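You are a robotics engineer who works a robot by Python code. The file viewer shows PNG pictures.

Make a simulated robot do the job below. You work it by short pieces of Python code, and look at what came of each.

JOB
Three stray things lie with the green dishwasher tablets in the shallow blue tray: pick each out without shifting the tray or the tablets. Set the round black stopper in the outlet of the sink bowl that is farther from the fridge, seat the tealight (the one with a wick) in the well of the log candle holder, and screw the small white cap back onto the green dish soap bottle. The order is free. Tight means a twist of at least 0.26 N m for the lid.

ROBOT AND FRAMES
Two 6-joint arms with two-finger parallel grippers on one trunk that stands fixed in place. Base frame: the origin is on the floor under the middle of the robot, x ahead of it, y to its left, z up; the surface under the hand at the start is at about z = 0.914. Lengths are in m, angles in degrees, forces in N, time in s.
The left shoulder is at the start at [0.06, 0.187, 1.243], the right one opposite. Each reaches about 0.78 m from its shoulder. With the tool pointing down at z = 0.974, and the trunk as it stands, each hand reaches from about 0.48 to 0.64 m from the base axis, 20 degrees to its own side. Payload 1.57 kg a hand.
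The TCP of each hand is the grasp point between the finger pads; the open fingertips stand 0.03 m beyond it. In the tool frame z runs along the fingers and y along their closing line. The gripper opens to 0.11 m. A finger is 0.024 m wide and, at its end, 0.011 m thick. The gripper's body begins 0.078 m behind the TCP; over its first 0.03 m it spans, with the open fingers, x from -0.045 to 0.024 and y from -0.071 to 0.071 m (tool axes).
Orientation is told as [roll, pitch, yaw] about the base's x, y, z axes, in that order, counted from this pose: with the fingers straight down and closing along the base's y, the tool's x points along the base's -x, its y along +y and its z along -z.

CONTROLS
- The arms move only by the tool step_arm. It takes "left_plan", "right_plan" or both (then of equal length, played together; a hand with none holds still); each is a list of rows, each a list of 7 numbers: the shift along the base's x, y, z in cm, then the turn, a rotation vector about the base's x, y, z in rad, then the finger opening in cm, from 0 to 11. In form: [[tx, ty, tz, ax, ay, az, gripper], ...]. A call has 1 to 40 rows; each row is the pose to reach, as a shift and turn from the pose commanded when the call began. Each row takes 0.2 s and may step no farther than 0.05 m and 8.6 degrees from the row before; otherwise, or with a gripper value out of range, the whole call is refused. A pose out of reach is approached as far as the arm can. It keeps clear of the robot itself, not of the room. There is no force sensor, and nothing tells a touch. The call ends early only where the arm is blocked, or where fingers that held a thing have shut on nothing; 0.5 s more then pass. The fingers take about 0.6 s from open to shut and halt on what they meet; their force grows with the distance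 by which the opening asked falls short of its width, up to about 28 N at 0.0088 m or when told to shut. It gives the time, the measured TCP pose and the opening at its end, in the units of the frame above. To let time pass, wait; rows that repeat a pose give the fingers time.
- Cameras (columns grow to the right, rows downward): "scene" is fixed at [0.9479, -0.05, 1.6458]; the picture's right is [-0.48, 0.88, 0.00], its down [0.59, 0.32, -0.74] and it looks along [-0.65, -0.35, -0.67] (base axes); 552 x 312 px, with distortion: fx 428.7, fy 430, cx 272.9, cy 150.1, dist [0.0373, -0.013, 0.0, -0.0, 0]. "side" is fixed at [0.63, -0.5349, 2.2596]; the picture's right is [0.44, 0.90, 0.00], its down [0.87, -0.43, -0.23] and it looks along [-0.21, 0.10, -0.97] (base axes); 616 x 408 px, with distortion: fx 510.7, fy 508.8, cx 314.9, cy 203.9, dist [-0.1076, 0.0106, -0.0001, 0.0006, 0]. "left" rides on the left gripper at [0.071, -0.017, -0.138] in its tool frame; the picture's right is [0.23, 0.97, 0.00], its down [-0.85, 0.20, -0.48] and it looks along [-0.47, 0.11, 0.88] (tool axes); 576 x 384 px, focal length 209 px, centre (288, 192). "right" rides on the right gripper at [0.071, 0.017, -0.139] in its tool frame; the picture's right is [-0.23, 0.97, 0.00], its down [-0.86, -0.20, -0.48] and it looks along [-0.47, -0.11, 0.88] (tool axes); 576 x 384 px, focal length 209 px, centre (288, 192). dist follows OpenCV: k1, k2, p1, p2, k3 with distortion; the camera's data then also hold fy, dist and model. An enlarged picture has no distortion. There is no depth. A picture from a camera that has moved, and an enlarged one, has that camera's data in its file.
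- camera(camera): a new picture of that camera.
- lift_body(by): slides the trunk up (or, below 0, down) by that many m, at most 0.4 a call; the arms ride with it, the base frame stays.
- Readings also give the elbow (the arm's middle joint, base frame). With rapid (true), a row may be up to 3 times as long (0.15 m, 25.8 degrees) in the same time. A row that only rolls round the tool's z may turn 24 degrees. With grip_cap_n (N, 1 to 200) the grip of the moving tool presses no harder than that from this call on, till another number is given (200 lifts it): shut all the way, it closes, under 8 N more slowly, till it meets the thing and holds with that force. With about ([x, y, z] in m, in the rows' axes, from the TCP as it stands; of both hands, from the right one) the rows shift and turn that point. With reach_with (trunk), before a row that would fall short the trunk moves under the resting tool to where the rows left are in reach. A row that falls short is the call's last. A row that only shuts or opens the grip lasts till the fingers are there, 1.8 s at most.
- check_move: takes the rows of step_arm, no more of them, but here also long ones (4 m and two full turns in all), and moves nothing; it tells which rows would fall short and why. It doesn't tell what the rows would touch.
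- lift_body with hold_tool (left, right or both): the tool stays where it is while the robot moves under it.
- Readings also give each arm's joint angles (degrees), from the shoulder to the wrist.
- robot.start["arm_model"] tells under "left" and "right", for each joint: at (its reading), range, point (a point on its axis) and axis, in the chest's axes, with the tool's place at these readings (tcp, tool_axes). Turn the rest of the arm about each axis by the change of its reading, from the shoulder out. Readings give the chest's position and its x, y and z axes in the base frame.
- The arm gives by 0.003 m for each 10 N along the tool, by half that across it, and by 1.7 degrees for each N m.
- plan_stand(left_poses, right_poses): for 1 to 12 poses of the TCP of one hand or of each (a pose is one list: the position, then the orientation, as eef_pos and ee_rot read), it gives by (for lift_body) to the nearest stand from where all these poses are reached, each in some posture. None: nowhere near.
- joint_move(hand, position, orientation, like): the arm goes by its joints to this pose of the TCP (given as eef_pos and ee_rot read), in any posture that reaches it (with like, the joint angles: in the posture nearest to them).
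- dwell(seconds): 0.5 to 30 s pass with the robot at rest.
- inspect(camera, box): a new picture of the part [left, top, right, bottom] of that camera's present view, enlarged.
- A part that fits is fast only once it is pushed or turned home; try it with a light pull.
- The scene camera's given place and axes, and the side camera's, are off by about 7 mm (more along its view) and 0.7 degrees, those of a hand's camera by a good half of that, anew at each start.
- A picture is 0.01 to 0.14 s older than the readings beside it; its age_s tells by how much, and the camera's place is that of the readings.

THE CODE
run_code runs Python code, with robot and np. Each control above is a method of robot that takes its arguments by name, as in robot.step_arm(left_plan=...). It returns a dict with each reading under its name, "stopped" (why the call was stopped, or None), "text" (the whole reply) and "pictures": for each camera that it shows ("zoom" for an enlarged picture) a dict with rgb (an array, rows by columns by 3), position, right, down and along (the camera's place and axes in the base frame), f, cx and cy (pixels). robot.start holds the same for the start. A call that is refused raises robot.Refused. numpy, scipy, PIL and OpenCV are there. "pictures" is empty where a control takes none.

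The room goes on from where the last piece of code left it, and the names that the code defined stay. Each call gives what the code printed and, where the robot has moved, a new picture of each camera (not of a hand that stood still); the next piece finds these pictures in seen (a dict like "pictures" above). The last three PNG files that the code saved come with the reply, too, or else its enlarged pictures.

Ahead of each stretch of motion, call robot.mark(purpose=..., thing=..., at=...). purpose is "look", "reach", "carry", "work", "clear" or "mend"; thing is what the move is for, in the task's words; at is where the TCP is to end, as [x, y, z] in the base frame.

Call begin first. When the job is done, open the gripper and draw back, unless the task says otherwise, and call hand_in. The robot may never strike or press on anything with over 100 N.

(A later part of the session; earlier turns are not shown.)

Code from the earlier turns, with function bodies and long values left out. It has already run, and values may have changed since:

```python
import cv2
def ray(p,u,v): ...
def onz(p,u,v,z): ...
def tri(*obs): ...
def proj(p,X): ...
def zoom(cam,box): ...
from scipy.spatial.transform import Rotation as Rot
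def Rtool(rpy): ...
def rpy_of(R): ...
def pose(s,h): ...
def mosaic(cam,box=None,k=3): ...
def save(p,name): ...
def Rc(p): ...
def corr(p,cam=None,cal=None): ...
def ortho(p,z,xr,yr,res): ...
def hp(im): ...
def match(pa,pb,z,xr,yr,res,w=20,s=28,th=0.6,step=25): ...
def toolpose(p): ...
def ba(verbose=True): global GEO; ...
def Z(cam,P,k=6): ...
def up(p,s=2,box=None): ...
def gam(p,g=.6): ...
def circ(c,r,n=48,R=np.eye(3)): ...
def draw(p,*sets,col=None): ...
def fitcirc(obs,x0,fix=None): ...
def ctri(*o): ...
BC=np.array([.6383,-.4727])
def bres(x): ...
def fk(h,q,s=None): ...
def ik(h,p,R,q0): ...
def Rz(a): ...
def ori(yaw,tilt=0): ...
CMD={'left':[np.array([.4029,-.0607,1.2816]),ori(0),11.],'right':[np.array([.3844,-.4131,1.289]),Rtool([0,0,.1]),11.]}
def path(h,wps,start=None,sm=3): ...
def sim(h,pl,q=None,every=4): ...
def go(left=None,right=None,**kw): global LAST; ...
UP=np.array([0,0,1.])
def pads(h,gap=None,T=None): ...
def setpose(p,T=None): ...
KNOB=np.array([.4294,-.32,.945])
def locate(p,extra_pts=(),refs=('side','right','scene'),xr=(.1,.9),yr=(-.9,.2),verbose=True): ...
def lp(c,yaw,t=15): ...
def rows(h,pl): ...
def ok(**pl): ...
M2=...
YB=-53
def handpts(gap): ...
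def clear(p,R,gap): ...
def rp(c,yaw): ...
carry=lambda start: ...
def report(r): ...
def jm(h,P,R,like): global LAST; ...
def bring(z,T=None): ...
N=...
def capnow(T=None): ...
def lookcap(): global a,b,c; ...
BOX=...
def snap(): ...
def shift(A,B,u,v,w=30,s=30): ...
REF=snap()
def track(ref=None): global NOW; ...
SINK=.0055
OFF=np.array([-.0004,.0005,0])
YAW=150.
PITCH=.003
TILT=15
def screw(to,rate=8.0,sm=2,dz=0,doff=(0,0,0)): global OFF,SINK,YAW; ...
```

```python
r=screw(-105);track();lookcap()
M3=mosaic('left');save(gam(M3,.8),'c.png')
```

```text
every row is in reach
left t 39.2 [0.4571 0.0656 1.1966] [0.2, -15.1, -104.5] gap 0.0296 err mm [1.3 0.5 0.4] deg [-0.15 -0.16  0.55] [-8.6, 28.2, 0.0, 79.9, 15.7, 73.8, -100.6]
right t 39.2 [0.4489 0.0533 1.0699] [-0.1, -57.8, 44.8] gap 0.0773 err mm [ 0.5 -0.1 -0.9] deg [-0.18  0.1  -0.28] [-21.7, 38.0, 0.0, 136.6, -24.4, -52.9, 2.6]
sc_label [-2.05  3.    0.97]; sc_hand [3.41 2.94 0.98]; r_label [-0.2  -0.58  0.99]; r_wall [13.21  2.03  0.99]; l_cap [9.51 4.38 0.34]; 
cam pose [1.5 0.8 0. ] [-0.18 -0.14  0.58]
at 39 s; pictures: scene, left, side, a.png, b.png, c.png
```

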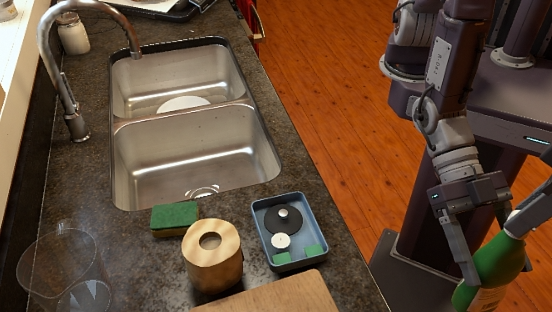

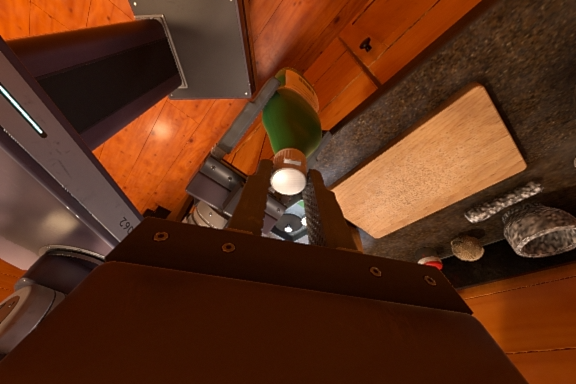

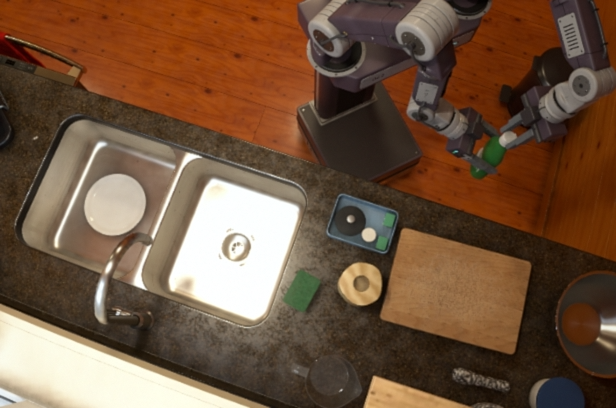

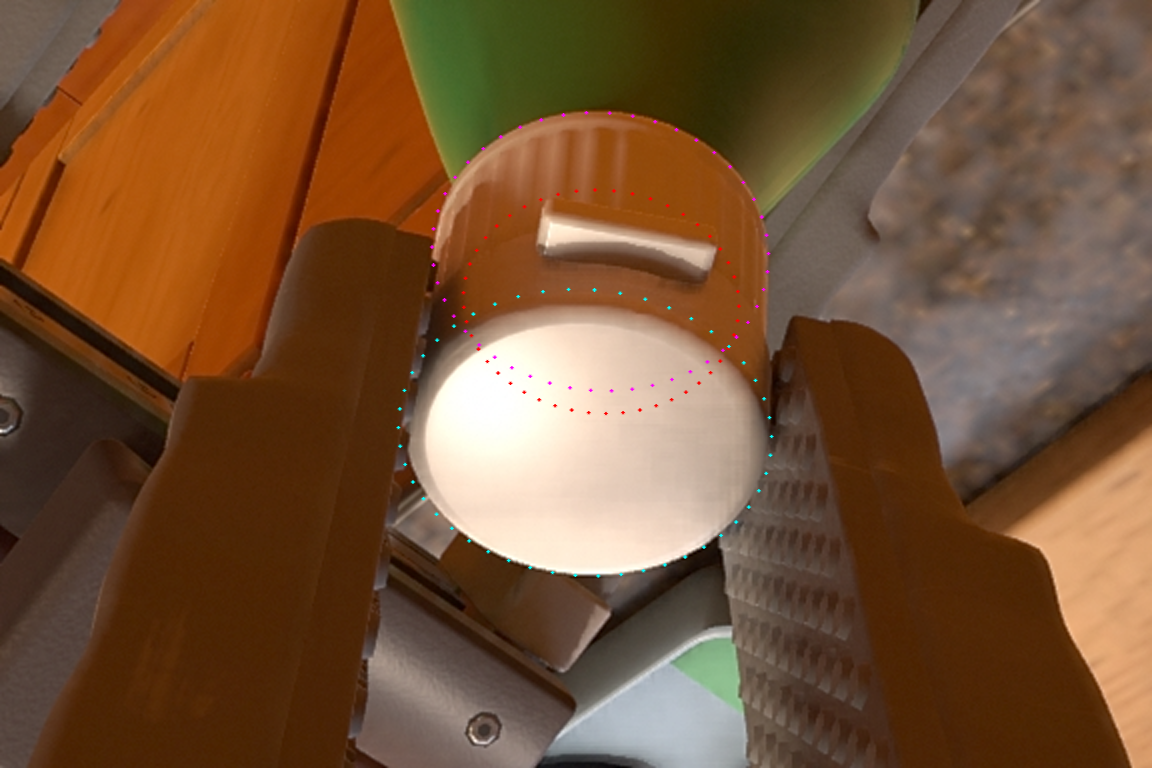

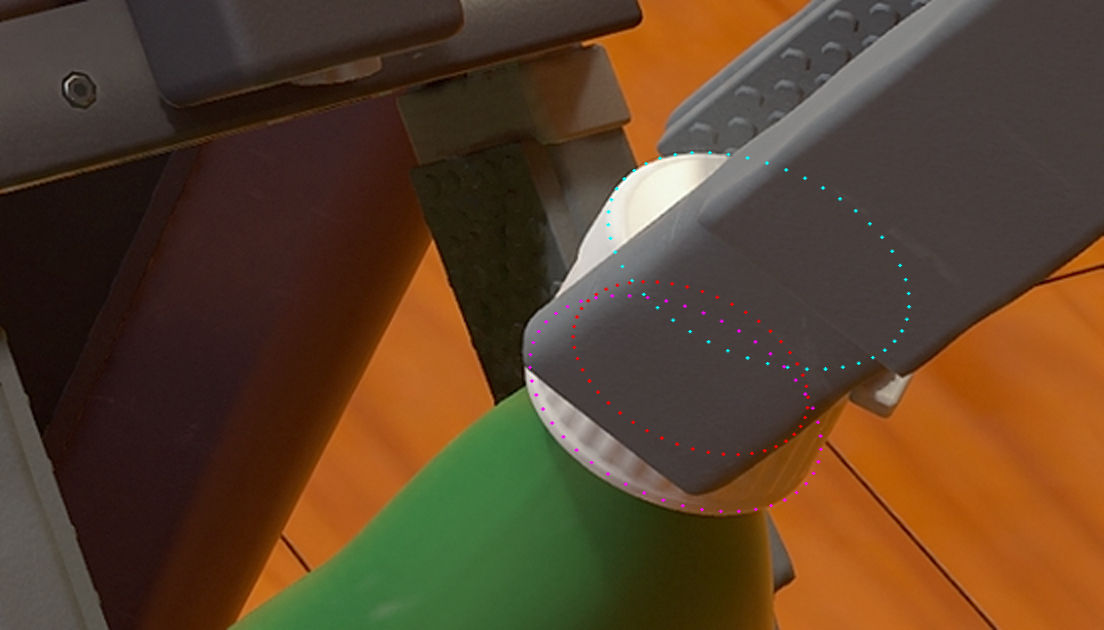

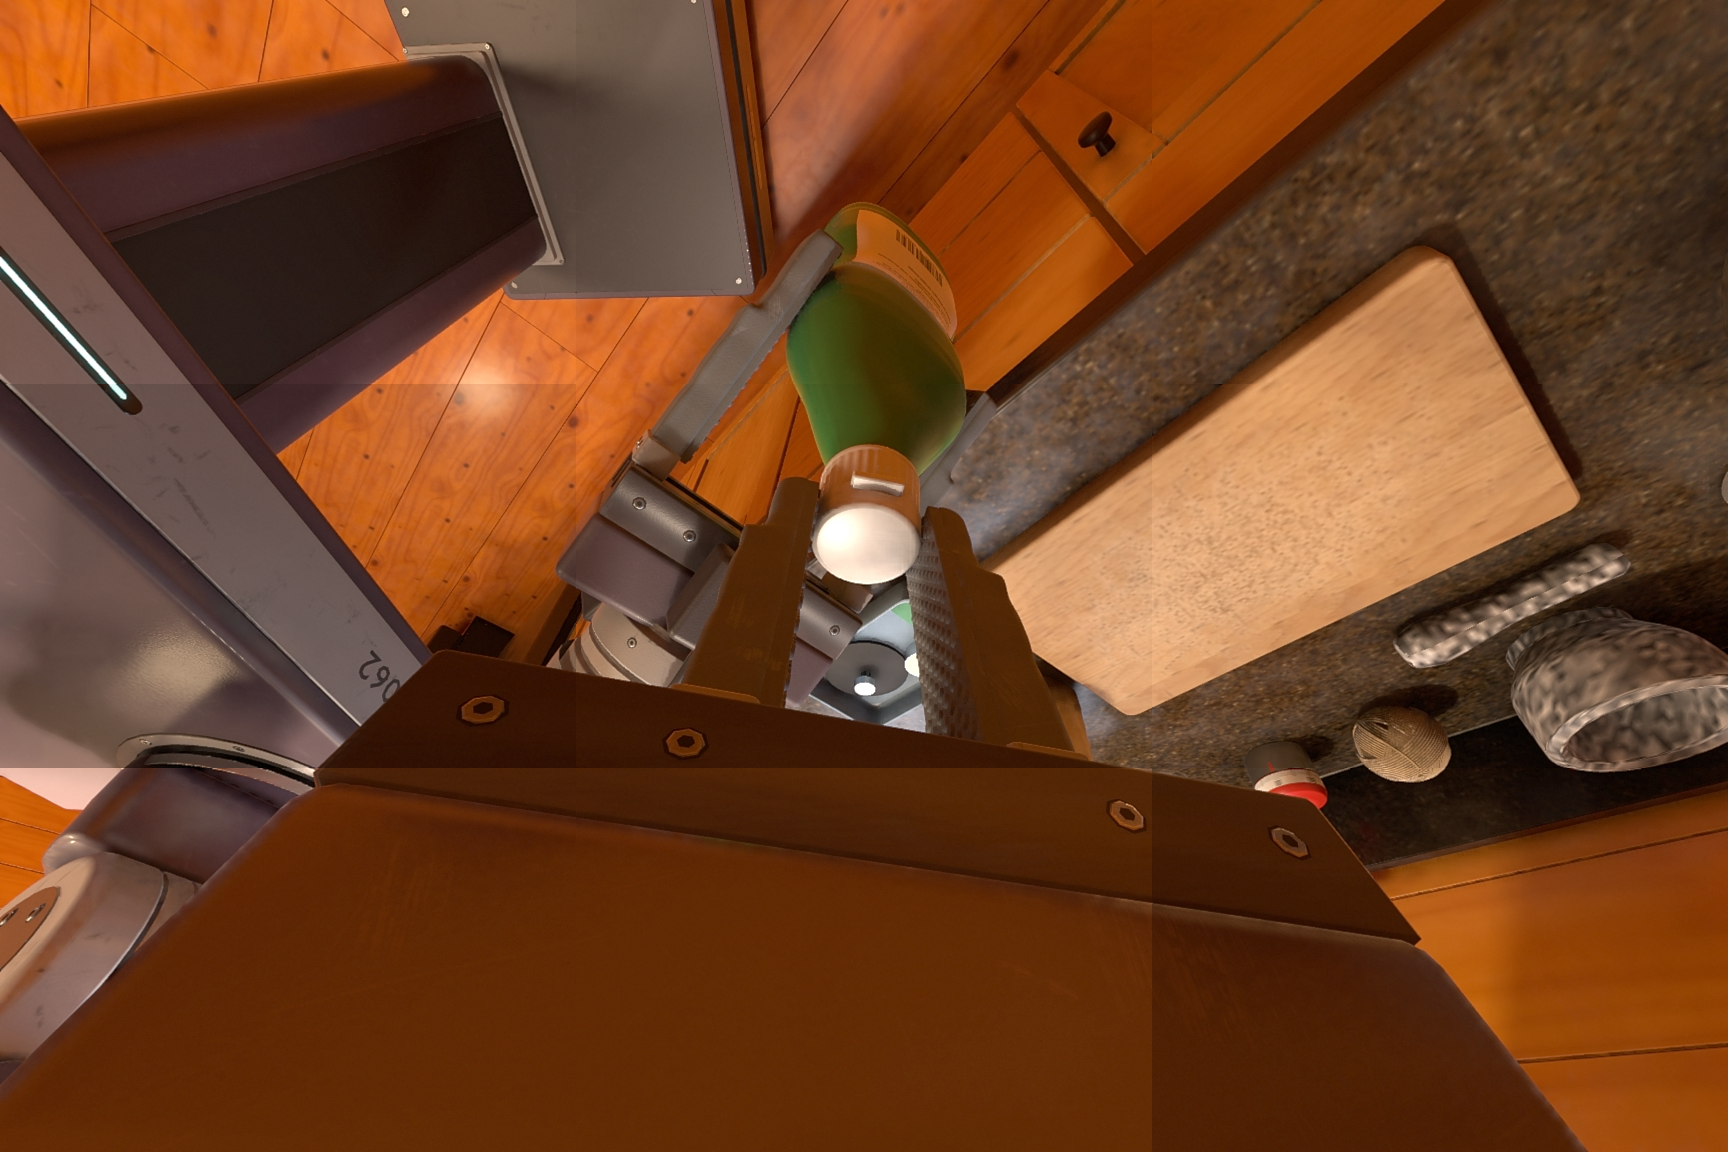

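```python
REF2=NOW
r=screw(-116,rate=4,sm=1);track();track(REF2);lookcap()
print('right cam pose',np.degrees(Rot.from_matrix(toolpose(NOW['r_wall'])[1]@toolpose(REF['r_wall'])[1].T).as_rotvec()).round(2))
```

```text
every row is in reach
left t 40.5 [0.458 0.064 1.196] [0.2, -15.4, -115.2] gap 0.0296 err mm [ 1.3 -0.8 -0.1] deg [-0.44 -0.    0.85] [-8.8, 31.0, 0.0, 75.2, 15.1, 78.3, -110.0]
right t 40.5 [0.4487 0.0533 1.0698] [0.1, -57.7, 44.4] gap 0.0773 err mm [ 0.3 -0.1 -1. ] deg [-0.17  0.25 -0.52] [-22.0, 37.9, 0.0, 136.7, -23.8, -52.8, 2.5]
sc_label [-2.98  2.24  0.92]; sc_hand [5.08 2.   0.98]; r_label [-0.15 -0.48  0.99]; r_wall [23.62 -1.09  0.98]; l_cap [11.95  6.01  0.24]; 
sc_label [-0.9  -0.73  0.97]; sc_hand [ 1.78 -0.93  0.99]; r_label [0.01 0.1  1.  ]; r_wall [ 6.59 -2.1   0.99]; l_cap [0.14 0.73 0.91]; 
cam pose [ 1.   1.8 -0. ] [-0.36  0.    0.84]
right cam pose [-0.24  0.01 -0.73]
at 40 s; pictures: scene, left, side, a.png, b.png, c.png
```

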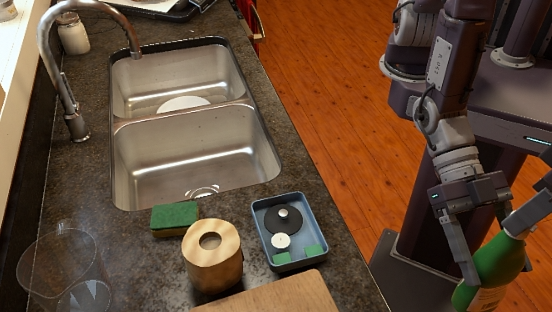

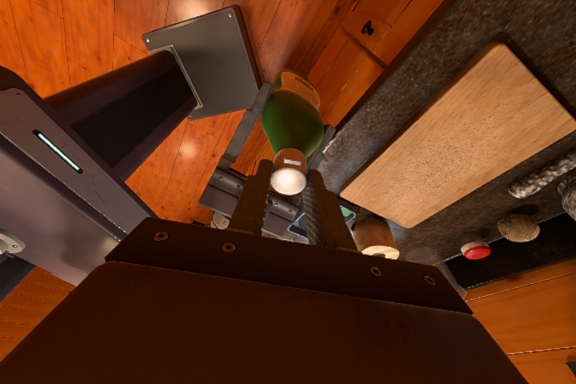

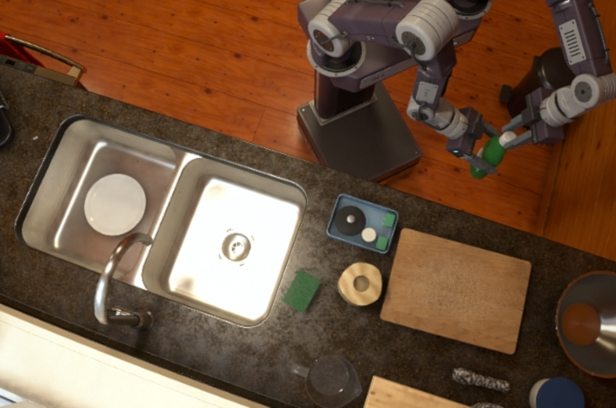

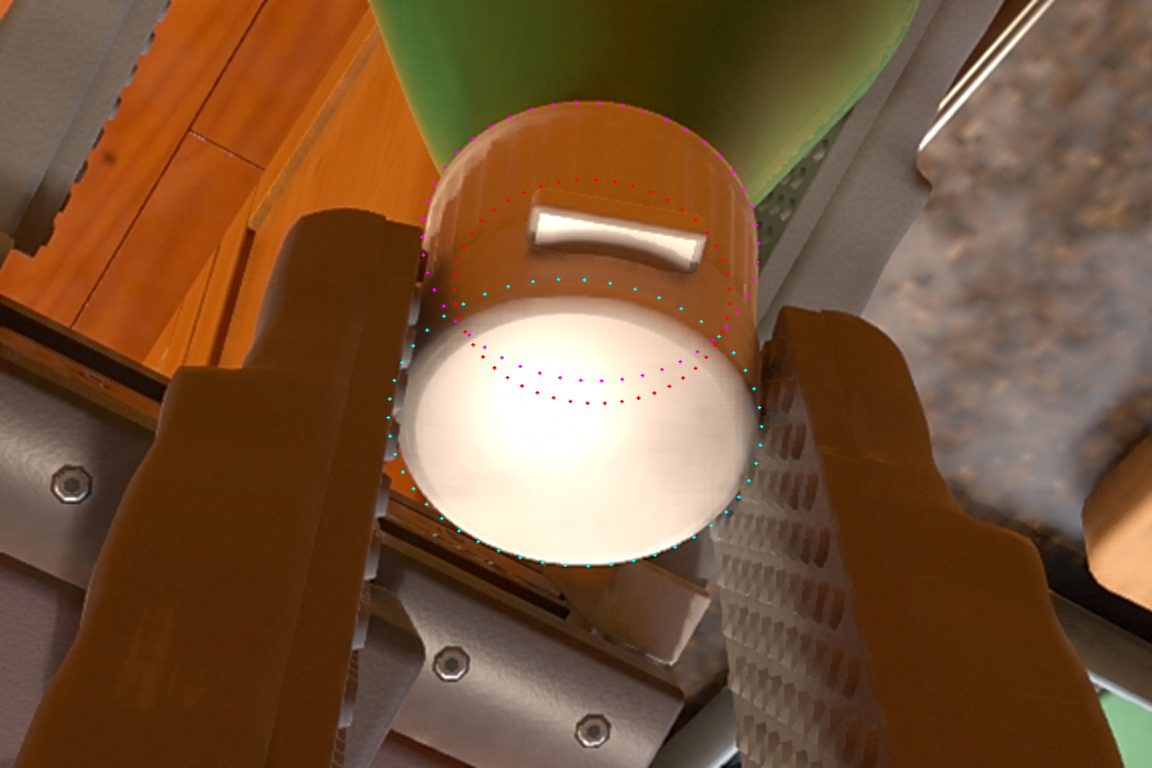

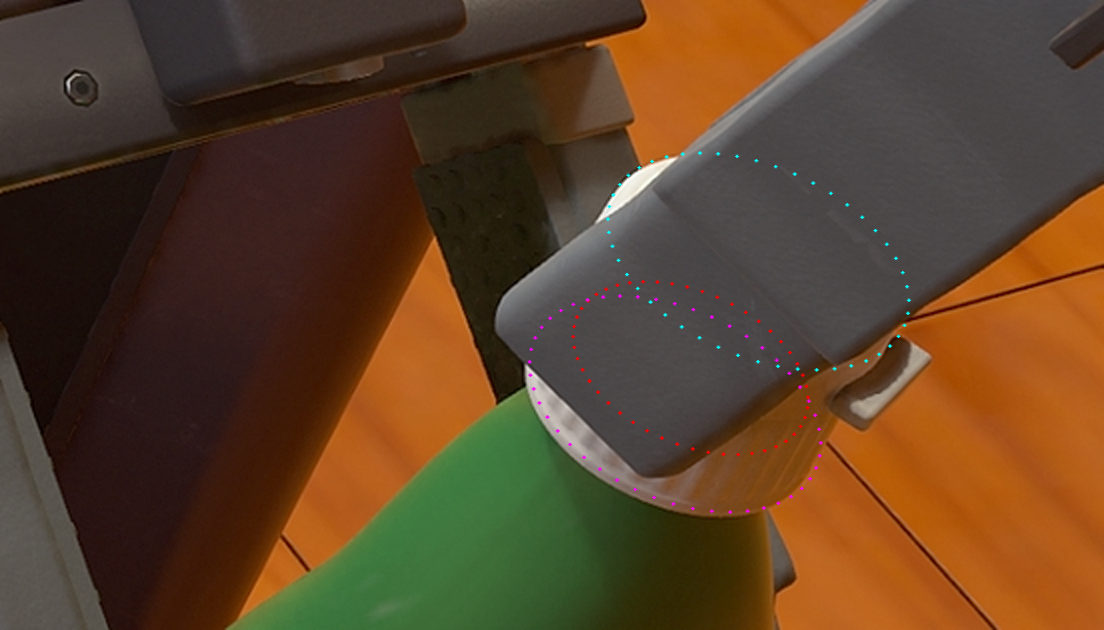

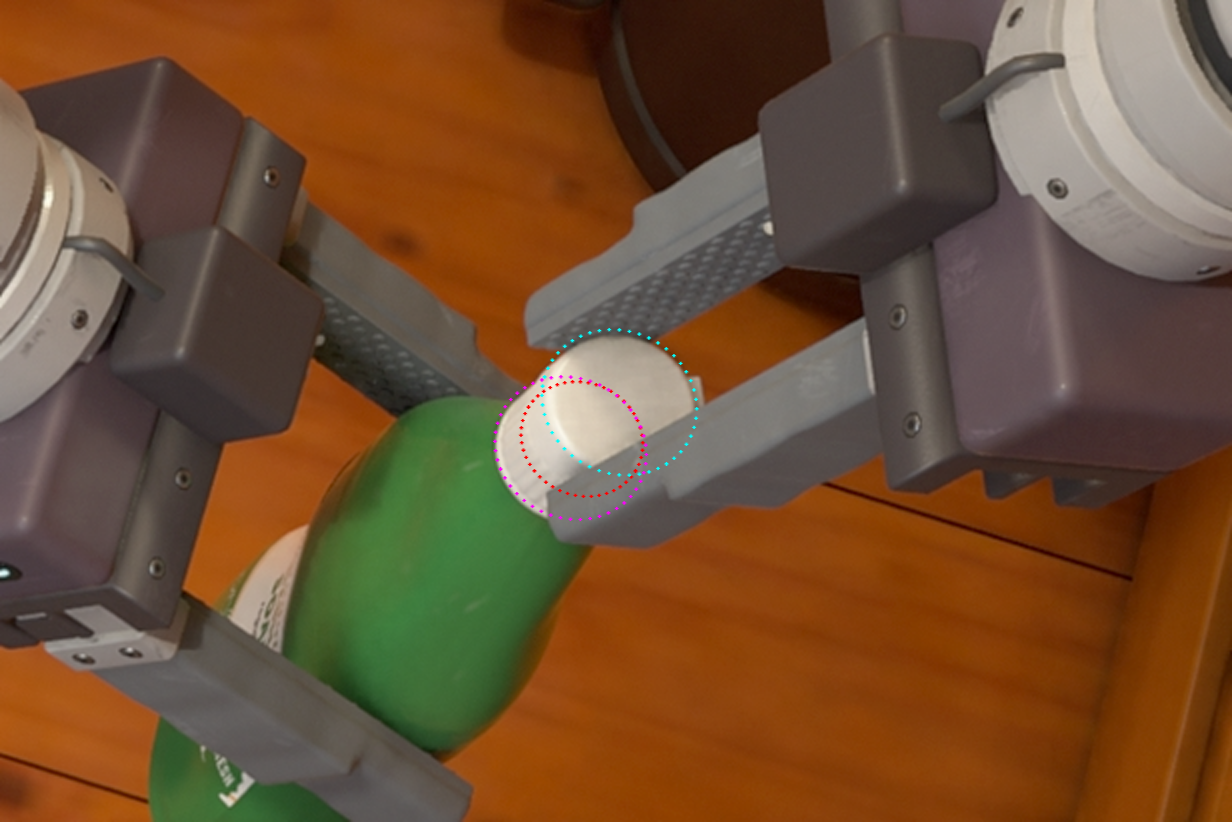

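```python
REF3=NOW
pl=[[*lp(N+OFF+[0,0,.028-SINK+dz],y),0] for y,dz in((-119,0),(-121.5,.001),(-121.5,.0035),(-121.5,.0055))]
robot.mark(purpose='work',thing='small white cap',at=pl[-1][0].tolist())
r=go(left=pl);YAW=-121.5;SINK-=.0055
track();track(REF3);lookcap()
print('right cam pose',np.degrees(Rot.from_matrix(toolpose(NOW['r_wall'])[1]@toolpose(REF['r_wall'])[1].T).as_rotvec()).round(2))
```

```text
left t 41.5 [0.4587 0.0639 1.2001] [0.2, -15.1, -120.8] gap 0.0296 err mm [ 1.6 -0.7 -1.5] deg [-0.19 -0.11  0.75] [-9.2, 32.3, 0.0, 72.4, 14.2, 80.9, -114.5]
right t 41.5 [0.4482 0.0541 1.0723] [0.0, -58.2, 44.4] gap 0.0773 err mm [-0.2  0.7  1.5] deg [ 0.14 -0.14 -0.6 ] [-21.9, 37.6, 0.0, 136.9, -23.9, -53.2, 2.5]
sc_label [ 0.39 -1.98  0.9 ]; sc_hand [ 5.36 -4.96  0.99]; r_label [-0.15 -0.47  0.99]; r_wall [ 20.91 -12.04   0.98]; l_cap [18.15 16.04  0.18]; 
sc_label [ 4.01 -4.68  0.93]; sc_hand [ 0.29 -6.95  0.98]; r_label [0.01 0.02 1.  ]; r_wall [  1.29 -11.92   0.99]; l_cap [-11.18   4.83   0.82]; 
cam pose [ 2.   0.9 -2.6] [-0.06 -0.26  0.72]
right cam pose [-0.07 -0.31 -0.75]
at 42 s; pictures: scene, left, side, a.png, b.png, c.png
```

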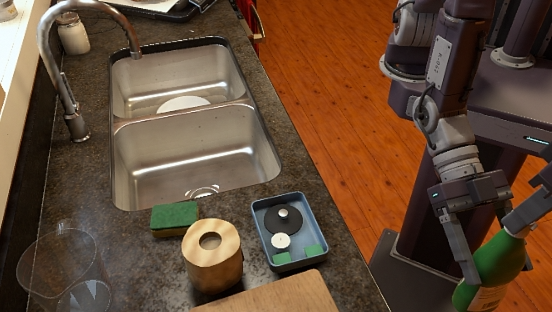

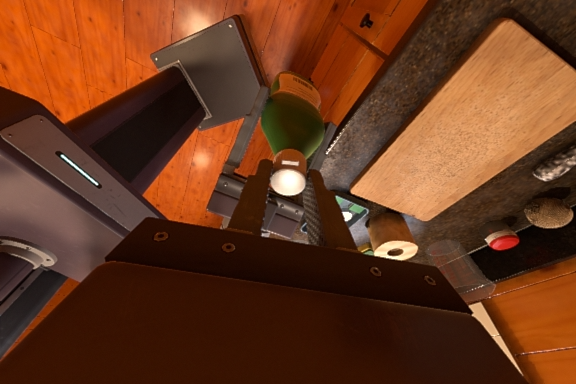

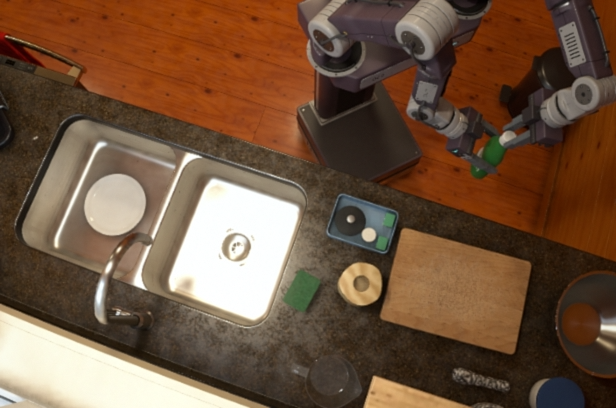

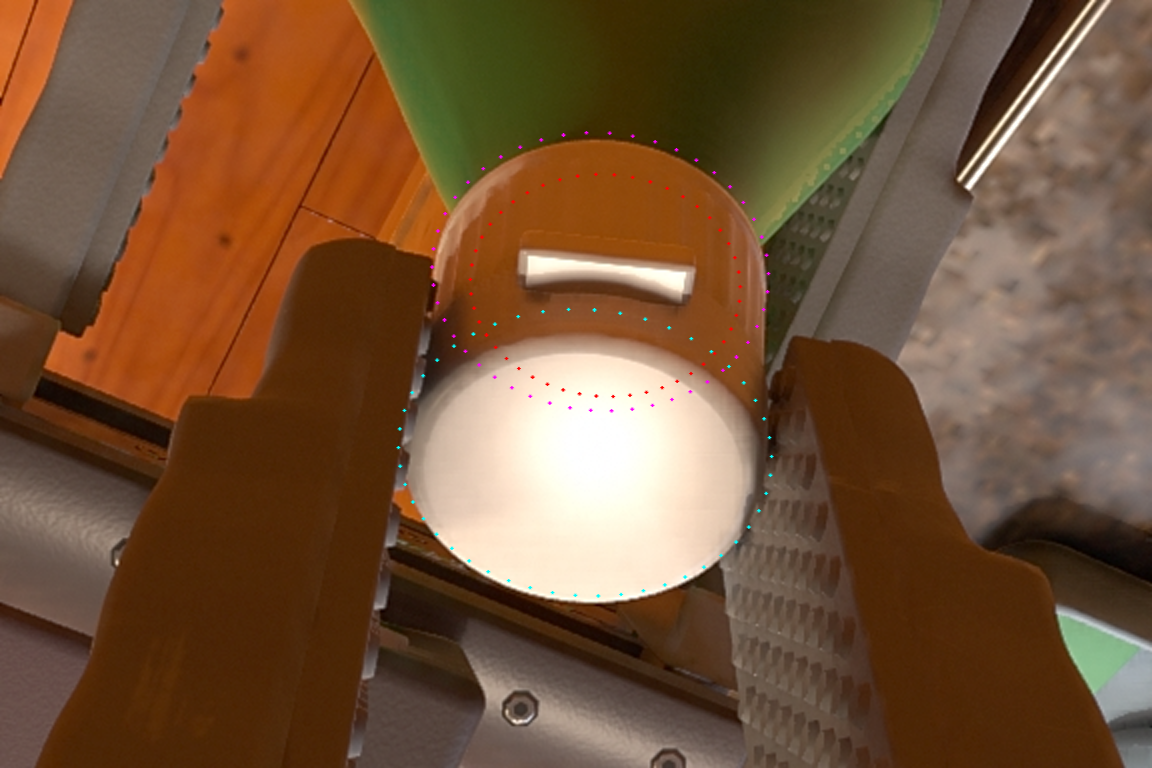

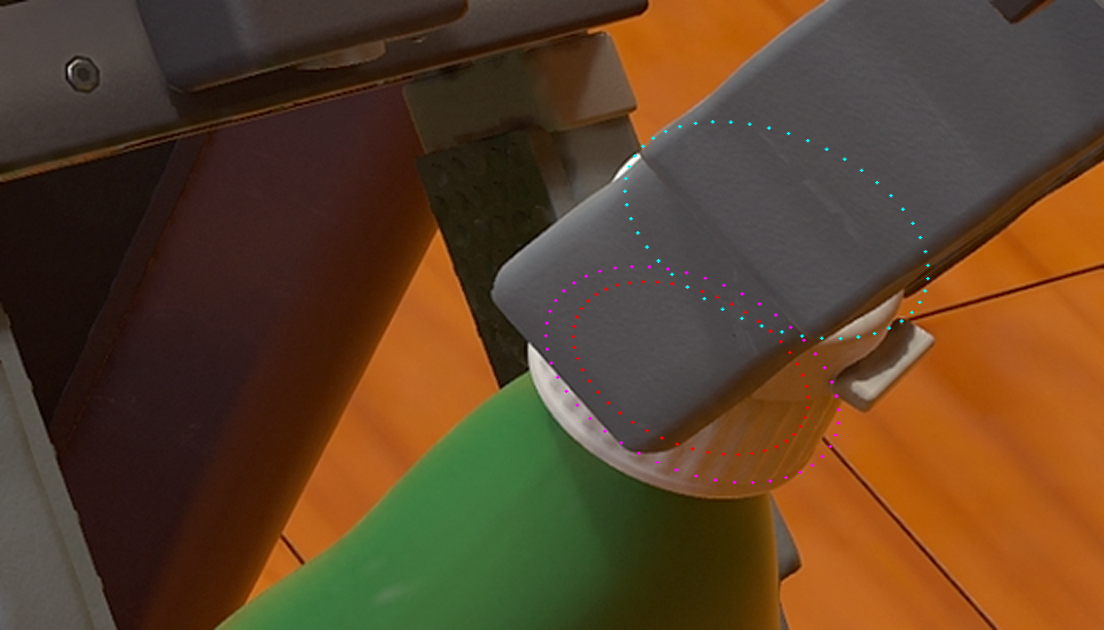

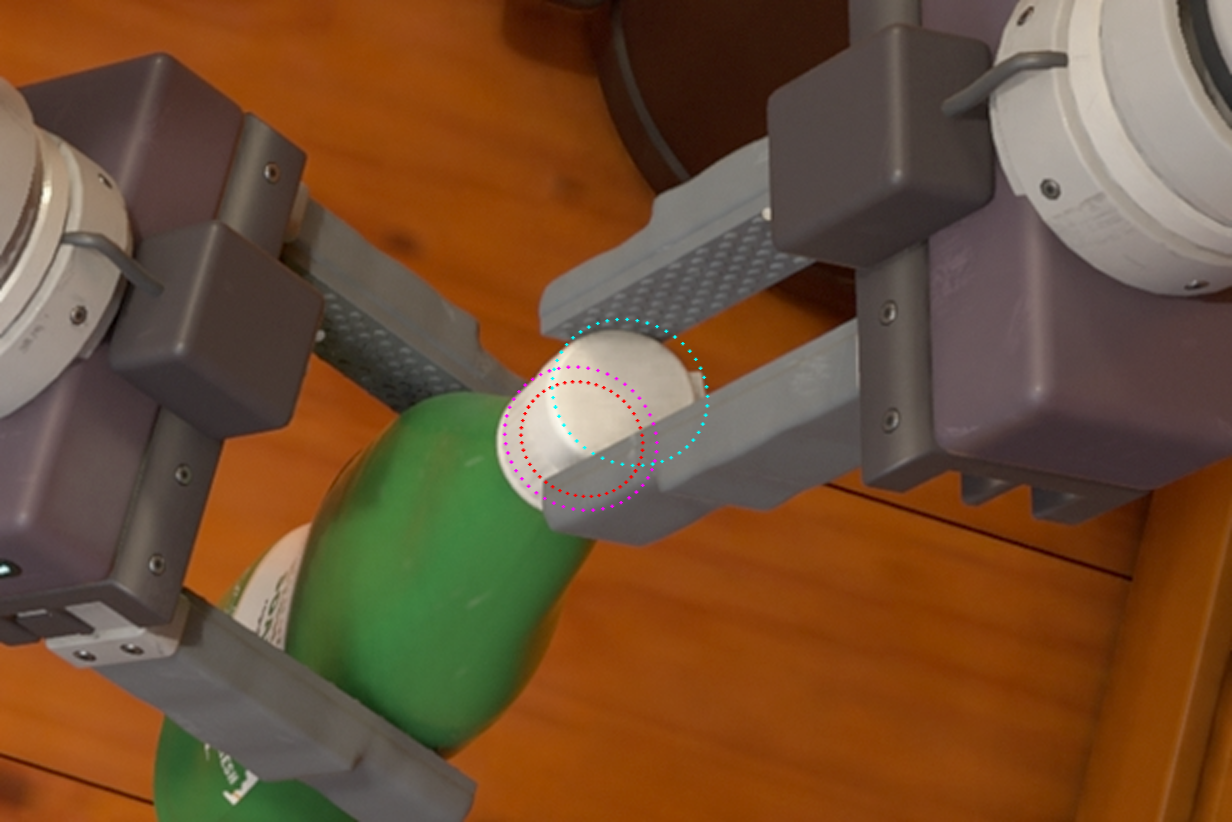

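```python
g=dict(zoom('left',[0,230,144,326]),cam='left');save(up(gam(g,.7),2),'a.png')
for u,v in((5,230),(100,190),(170,160)):
    o,d=ray(corr(g),u,v);print(d,onz(corr(g),u,v,0))
for nm,M,L in(('M2',M2,[(470,620),(600,665),(1620,835),(1720,800)]),('M3',M3,[(10,800),(20,860),(5,900)])):
    for u,v in L: print(nm,u,v,onz(corr(M),u,v,0))
```

```text
[-0.9333 -0.2995 -0.1984] [-5.6736 -1.8147  0.    ]
[-0.9186 -0.3187 -0.2335] [-4.6648 -1.6256  0.    ]
[-0.9055 -0.3338 -0.262 ] [-4.0358 -1.5055  0.    ]
M2 470 620 [-0.5378  1.8322  0.    ]
M2 600 665 [-0.8533  1.538   0.    ]
M2 1620 835 [-2.9119 -2.1116  0.    ]
M2 1720 800 [-2.645  -2.3185  0.    ]
M3 10 800 [-4.0474 -2.6803  0.    ]
M3 20 860 [-4.826  -3.4782  0.    ]
M3 5 900 [-5.7154 -4.2202  0.    ]
at 42 s; pictures: a.png
```

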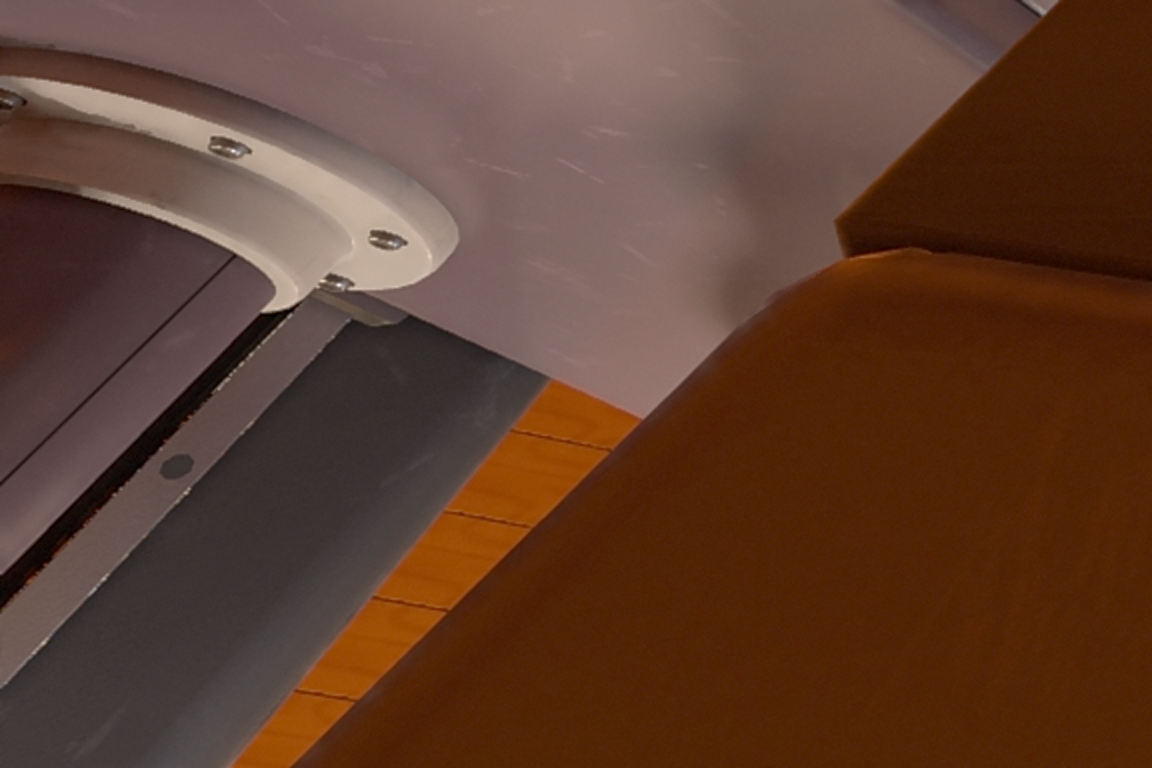

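```python
p,R,_=CMD['left']
PARK=np.array([.485,.17,1.25])
pl=[[p,R,5.5]]+path('left',[(p-.025*R[:,2],R,6,.02),(PARK,ori(-88,15),8,.035)],start=[p,R,5.5])
sim('left',pl)
if ok(left=pl):
    robot.mark(purpose='clear',thing='small white cap',at=PARK.tolist())
    r=go(left=pl);track()
    b=up(gam(Z('scene',N+[0,0,.01],6),.8),2);save(draw(b,circ(N,.0124),circ(N+[0,0,.022],.0155),circ(N+[0,0,-.004],.0155)),'b.png')
    pl=path('right',[(*rp([.51,-.08,1.11],22),0,.03),(*rp([.585,-.27,1.155],-20),0,.033),(*rp([*BC,1.155],YB),0,.03),(*rp([*BC,1.045],YB),0,.025),(*rp([*BC,1.0255],YB),0,.008)],sm=4)
    if not r['stopped'] and ok(right=pl):
        robot.mark(purpose='carry',thing='green dish soap bottle',at=pl[-1][0].tolist())
        r=go(right=pl)
        a=up(gam(Z('scene',[*BC,1.03],2.5),.7),2)
        save(draw(a,circ([*BC,1.14],.0155),pads('right',r['right_finger_gap']),bring(.916)),'a.png')
        M4=mosaic('left',[0,100,384,384]);save(gam(M4,.8),'c.png')
```

```text
0 [0.457 0.065 1.202] [  -9.   33.    0.   71.   14.   82. -115.] wrist [0.49  0.118 1.436] 
4 [0.467 0.095 1.231] [  -5.   32.    0.   67.   14.   87. -110.] wrist [0.491 0.153 1.466] 
8 [0.484 0.166 1.249] [  5.  30.   0.  66.  15.  86. -96.] wrist [0.483 0.229 1.484] 
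9 [0.485 0.17  1.25 ] [  6.  30.   0.  66.  15.  86. -95.] wrist [0.483 0.233 1.485] 
rows 10 max joint step 4.2
every row is in reach
left t 45.1 [0.4839 0.1692 1.2496] [0.0, -15.0, -88.1] gap 0.0797 err mm [-1.1 -0.8 -0.4] deg [ 0.  -0.  -0.1] [5.9, 29.3, 0.0, 65.9, 15.0, 85.9, -95.2]
right t 45.1 [0.4469 0.0539 1.0709] [0.3, -57.8, 45.0] gap 0.0773 err mm [-1.5  0.5  0.1] deg [-0.03  0.25  0.25] [-21.3, 37.9, 0.0, 136.6, -25.5, -53.0, 2.9]
sc_label [2.07 0.35 0.96]; sc_hand [3.53 0.07 0.98]; r_label [-0.16 -0.46  0.99]; r_wall [-1.3   1.93  0.99]; l_cap [-13.57  26.14   0.06]; 
every row is in reach
left t 51.0 [0.4851 0.1672 1.2497] [-0.1, -14.9, -88.1] gap 0.0797 err mm [ 0.1 -2.8 -0.3] deg [ 0.1   0.1  -0.13] [6.0, 29.1, 0.0, 66.2, 15.0, 85.8, -95.3]
right t 51.0 [ 0.6331 -0.4658  1.0333] [0.0, -57.9, -53.2] gap 0.0773 err mm [ 0.4 -0.6  2. ] deg [ 0.08  0.06 -0.2 ] [14.2, 65.0, 0.0, 74.9, 72.8, -33.8, -46.3]
at 51 s; pictures: scene, right, left, side, b.png, a.png, c.png
```

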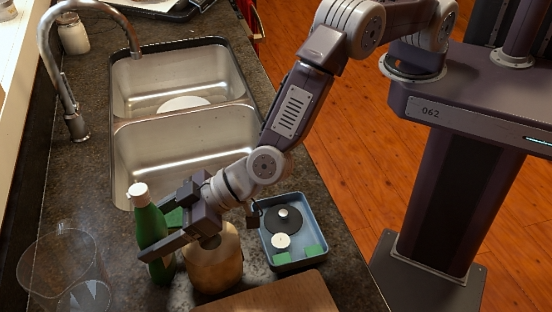

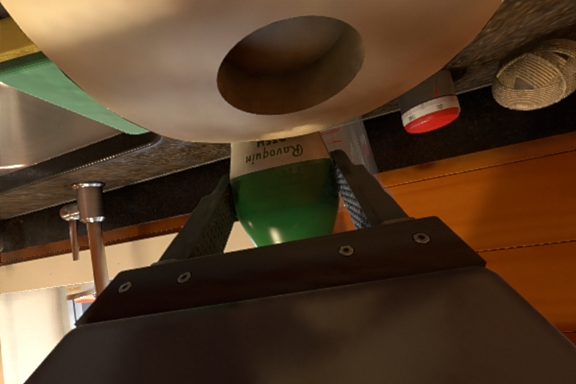

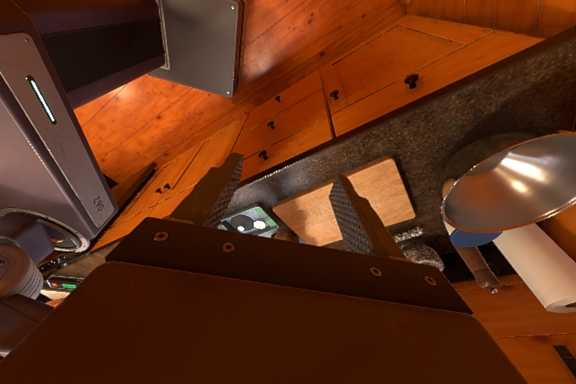

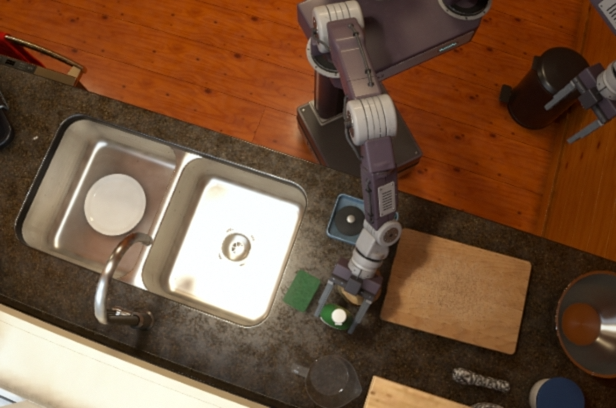

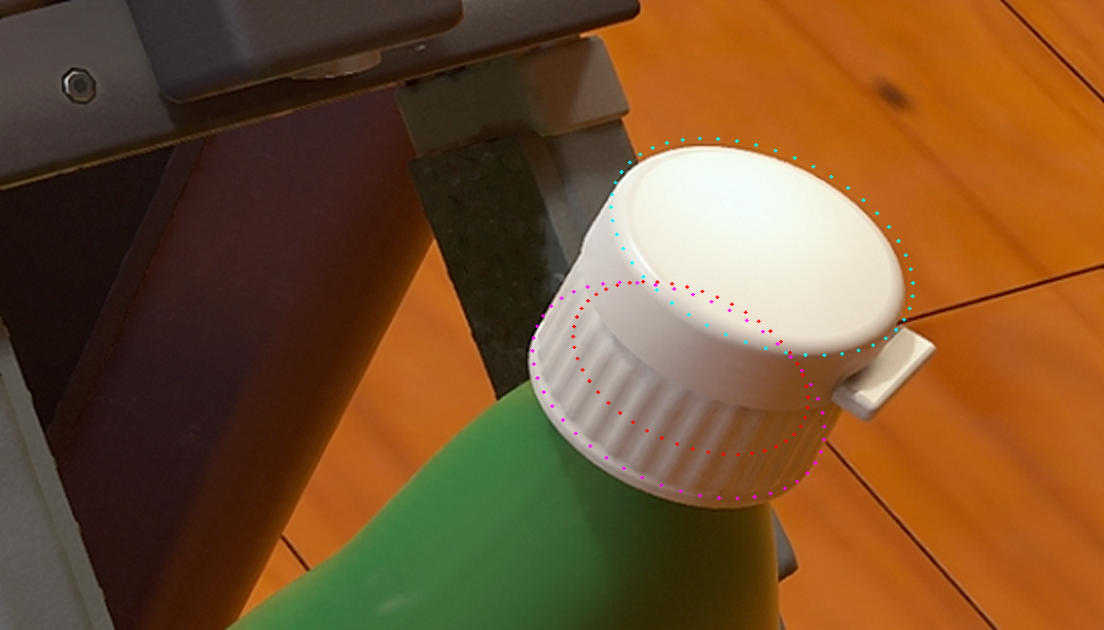

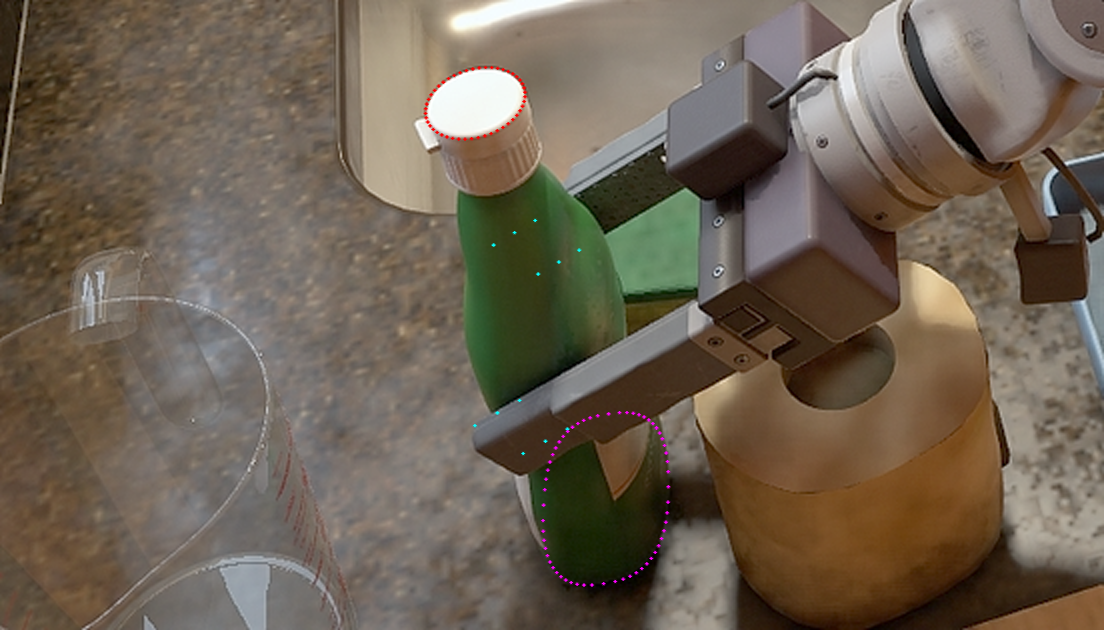

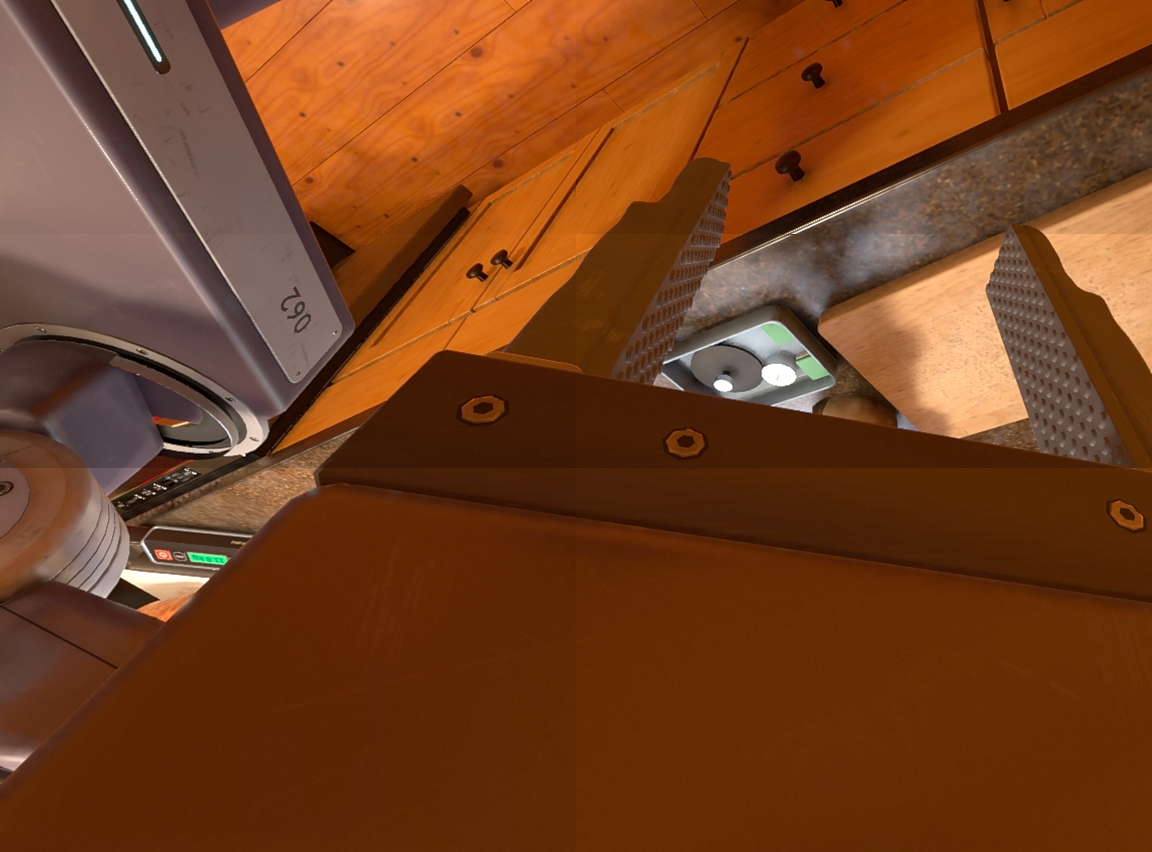

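```python
TS=24;YS=-20
Rs=ori(YS,TS);Ps=np.array([KNOB[0],KNOB[1],.9345])+.0025*Rz(YS)[:,0]-.03*Rs[:,2]
knobT=Rs.T@(KNOB-Ps)
def sp(k,yaw): R=ori(yaw,TS);return np.array(k)-R@knobT,R
p,R,_=CMD['right']
plA=[[p,R,10.5]]+path('right',[(p-.08*R[:,2],R,10.5,.022)],start=[p,R,10.5],sm=2)
plAB=[[p,R,10.5]]+path('right',[(p-.08*R[:,2],R,10.5,.022),(np.array([.49,-.35,1.075]),ori(-30,42),7,.035),(Ps+.06*UP,Rs,4,.033),(Ps+.022*UP,Rs,4,.02)],start=[p,R,10.5])
q=sim('right',plAB+[[Ps,Rs,4]],every=1)
print([min(v for k,v in clear(p,R,g/100).items() if k!='tray') for p,R,g in plAB])
DR=np.array([.3153,-.6388])
plC=path('right',[(*sp(KNOB+.06*UP,YS),0,.02),(*sp([.39,-.45,1.0],-38.5),0,.035),(*sp([*DR,.92],-60.5),0,.035),(*sp([*DR,.712],-60.5),0,.035)],start=[Ps,Rs,0])
sim('right',plC,q,1)
ok(right=plAB[::2]+[[Ps,Rs,4]]+plC)
```

```text
0 [ 0.633 -0.465  1.031] [ 14.  65.   0.  75.  72. -34. -46.] wrist [ 0.509 -0.301  1.16 ] 
1 [ 0.631 -0.463  1.033] [ 14.  65.   0.  76.  72. -34. -45.] wrist [ 0.507 -0.298  1.162] 
2 [ 0.625 -0.455  1.039] [ 13.  63.   0.  79.  71. -35. -43.] wrist [ 0.501 -0.291  1.168] 
3 [ 0.616 -0.443  1.049] [ 12.  59.   0.  84.  70. -36. -41.] wrist [ 0.492 -0.279  1.177] 
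4 [ 0.604 -0.428  1.06 ] [ 10.  56.   0.  90.  69. -38. -39.] wrist [ 0.48  -0.264  1.189] 
5 [ 0.588 -0.413  1.068] [ 10.  51.   0.  97.  67. -37. -36.] wrist [ 0.461 -0.255  1.202] 
6 [ 0.566 -0.397  1.073] [ 10.  45.   0. 106.  61. -34. -32.] wrist [ 0.434 -0.252  1.216] 
7 [ 0.539 -0.38   1.074] [ 11.  39.   0. 115.  51. -30. -27.] wrist [ 0.401 -0.256  1.231] 
8 [ 0.511 -0.363  1.072] [ 14.  34.   0. 123.  39. -25. -22.] wrist [ 0.371 -0.263  1.244] 
9 [ 0.484 -0.348  1.065] [ 16.  31.   0. 128.  29. -19. -17.] wrist [ 0.35  -0.269  1.252] 
10 [ 0.459 -0.335  1.051] [ 18.  29.   0. 130.  19. -14. -13.] wrist [ 0.337 -0.275  1.253] 
11 [ 0.438 -0.325  1.032] [ 19.  30.   0. 131.  11. -10.  -8.] wrist [ 0.331 -0.28   1.246] 
12 [ 0.425 -0.319  1.013] [ 20.  33.   0. 132.   3. -10.  -2.] wrist [ 0.328 -0.282  1.233] 
13 [ 0.42  -0.317  0.997] [ 20.  35.   0. 132.   0. -11.   0.] wrist [ 0.327 -0.283  1.219] 
14 [ 0.42  -0.317  0.988] [ 20.  37.   0. 132.  -0. -13.   0.] wrist [ 0.327 -0.283  1.21 ] 
15 [ 0.42  -0.317  0.984] [ 20.  38.   0. 131.  -0. -14.   0.] wrist [ 0.327 -0.283  1.206] 
16 [ 0.42  -0.317  0.962] [ 20.  43.   0. 130.  -0. -17.   0.] wrist [ 0.327 -0.283  1.184] 
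rows 17 max joint step 11.4
[0.014, 0.014, 0.014, 0.014, 0.018, 0.029, 0.037, 0.037, 0.036, 0.049, 0.065, 0.085, 0.101, 0.107, 0.107, 0.107]
0 [ 0.42  -0.317  0.966] [ 20.  42.   0. 131.  -0. -17.   0.] wrist [ 0.327 -0.283  1.188] 
1 [ 0.42  -0.317  0.975] [ 20.  40.   0. 131.  -0. -15.   0.] wrist [ 0.327 -0.283  1.197] 
2 [ 0.42  -0.317  0.992] [ 20.  37.   0. 132.  -0. -12.   0.] wrist [ 0.327 -0.283  1.214] 
3 [ 0.419 -0.323  1.008] [ 21.  33.   0. 132.  -0.  -9.   0.] wrist [ 0.326 -0.287  1.23 ] 
4 [ 0.414 -0.339  1.017] [ 23.  31.   0. 131.  -1.  -7.   1.] wrist [ 0.323 -0.3    1.239] 
5 [ 0.406 -0.366  1.02 ] [ 28.  31.   0. 130.  -3.  -6.   2.] wrist [ 0.318 -0.321  1.242] 
6 [ 0.396 -0.399  1.019] [ 33.  32.   0. 128.  -4.  -5.   3.] wrist [ 0.312 -0.347  1.241] 
7 [ 0.385 -0.432  1.015] [ 37.  34.   0. 126.  -6.  -4.   5.] wrist [ 0.306 -0.373  1.237] 
8 [ 0.374 -0.464  1.007] [ 42.  37.   0. 123.  -9.  -3.   8.] wrist [ 0.3   -0.399  1.229] 
9 [ 0.363 -0.494  0.995] [ 46.  40.   0. 119. -13.  -3.  11.] wrist [ 0.292 -0.425  1.217] 
10 [ 0.351 -0.524  0.982] [ 50.  44.   0. 115. -18.  -3.  16.] wrist [ 0.285 -0.451  1.204] 
11 [ 0.34  -0.554  0.97 ] [ 53.  48.   0. 110. -29.  -2.  27.] wrist [ 0.278 -0.477  1.192] 
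12 [ 0.328 -0.584  0.957] [  57.   52.    0.  104. -111.   -1.  110.] wrist [ 0.272 -0.504  1.179] 
13 [ 0.319 -0.609  0.94 ] [  59.   56.    0.   98. -163.   -2.  162.] wrist [ 0.266 -0.526  1.162] 
14 [ 0.313 -0.625  0.916] [  60.   61.    0.   93. -168.   -1.  168.] wrist [ 0.263 -0.539  1.138] BAD 0.0000
15 [ 0.311 -0.63   0.885] [ 61.  67.   0.  89. -68.  -0.  68.] wrist [ 0.262 -0.544  1.107] 
16 [ 0.311 -0.63   0.851] [  61.   73.    0.   85.  354.   -2. -354.] wrist [ 0.262 -0.544  1.073] BAD 0.0000
17 [ 0.311 -0.63   0.816] [  61.   80.    0.   79.  356.   -3. -356.] wrist [ 0.262 -0.544  1.038] BAD 0.0000
18 [ 0.311 -0.63   0.781] [  61.   87.    0.   72.  356.   -3. -356.] wrist [ 0.262 -0.544  1.003] BAD 0.0000
19 [ 0.311 -0.63   0.753] [  61.   93.    0.   65.  354.   -2. -354.] wrist [ 0.262 -0.544  0.975] BAD 0.0000
20 [ 0.311 -0.63   0.735] [  61.   97.    0.   60.  347.   -1. -348.] wrist [ 0.262 -0.544  0.957] BAD 0.0000
21 [ 0.311 -0.63   0.729] [  61.   99.    0.   58.  334.   -0. -334.] wrist [ 0.262 -0.544  0.951] BAD 0.0000
rows 22 max joint step 421.9
right hand would fall short: row 22, 26 (row 22: the arm can't take that pose from this posture; short by 0.009 m and 1.0 degrees; another posture of the arm reaches the last pose; with reach_with the robot looks for a place from which the rows are in reach)
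at 51 s; pictures: scene, side
```

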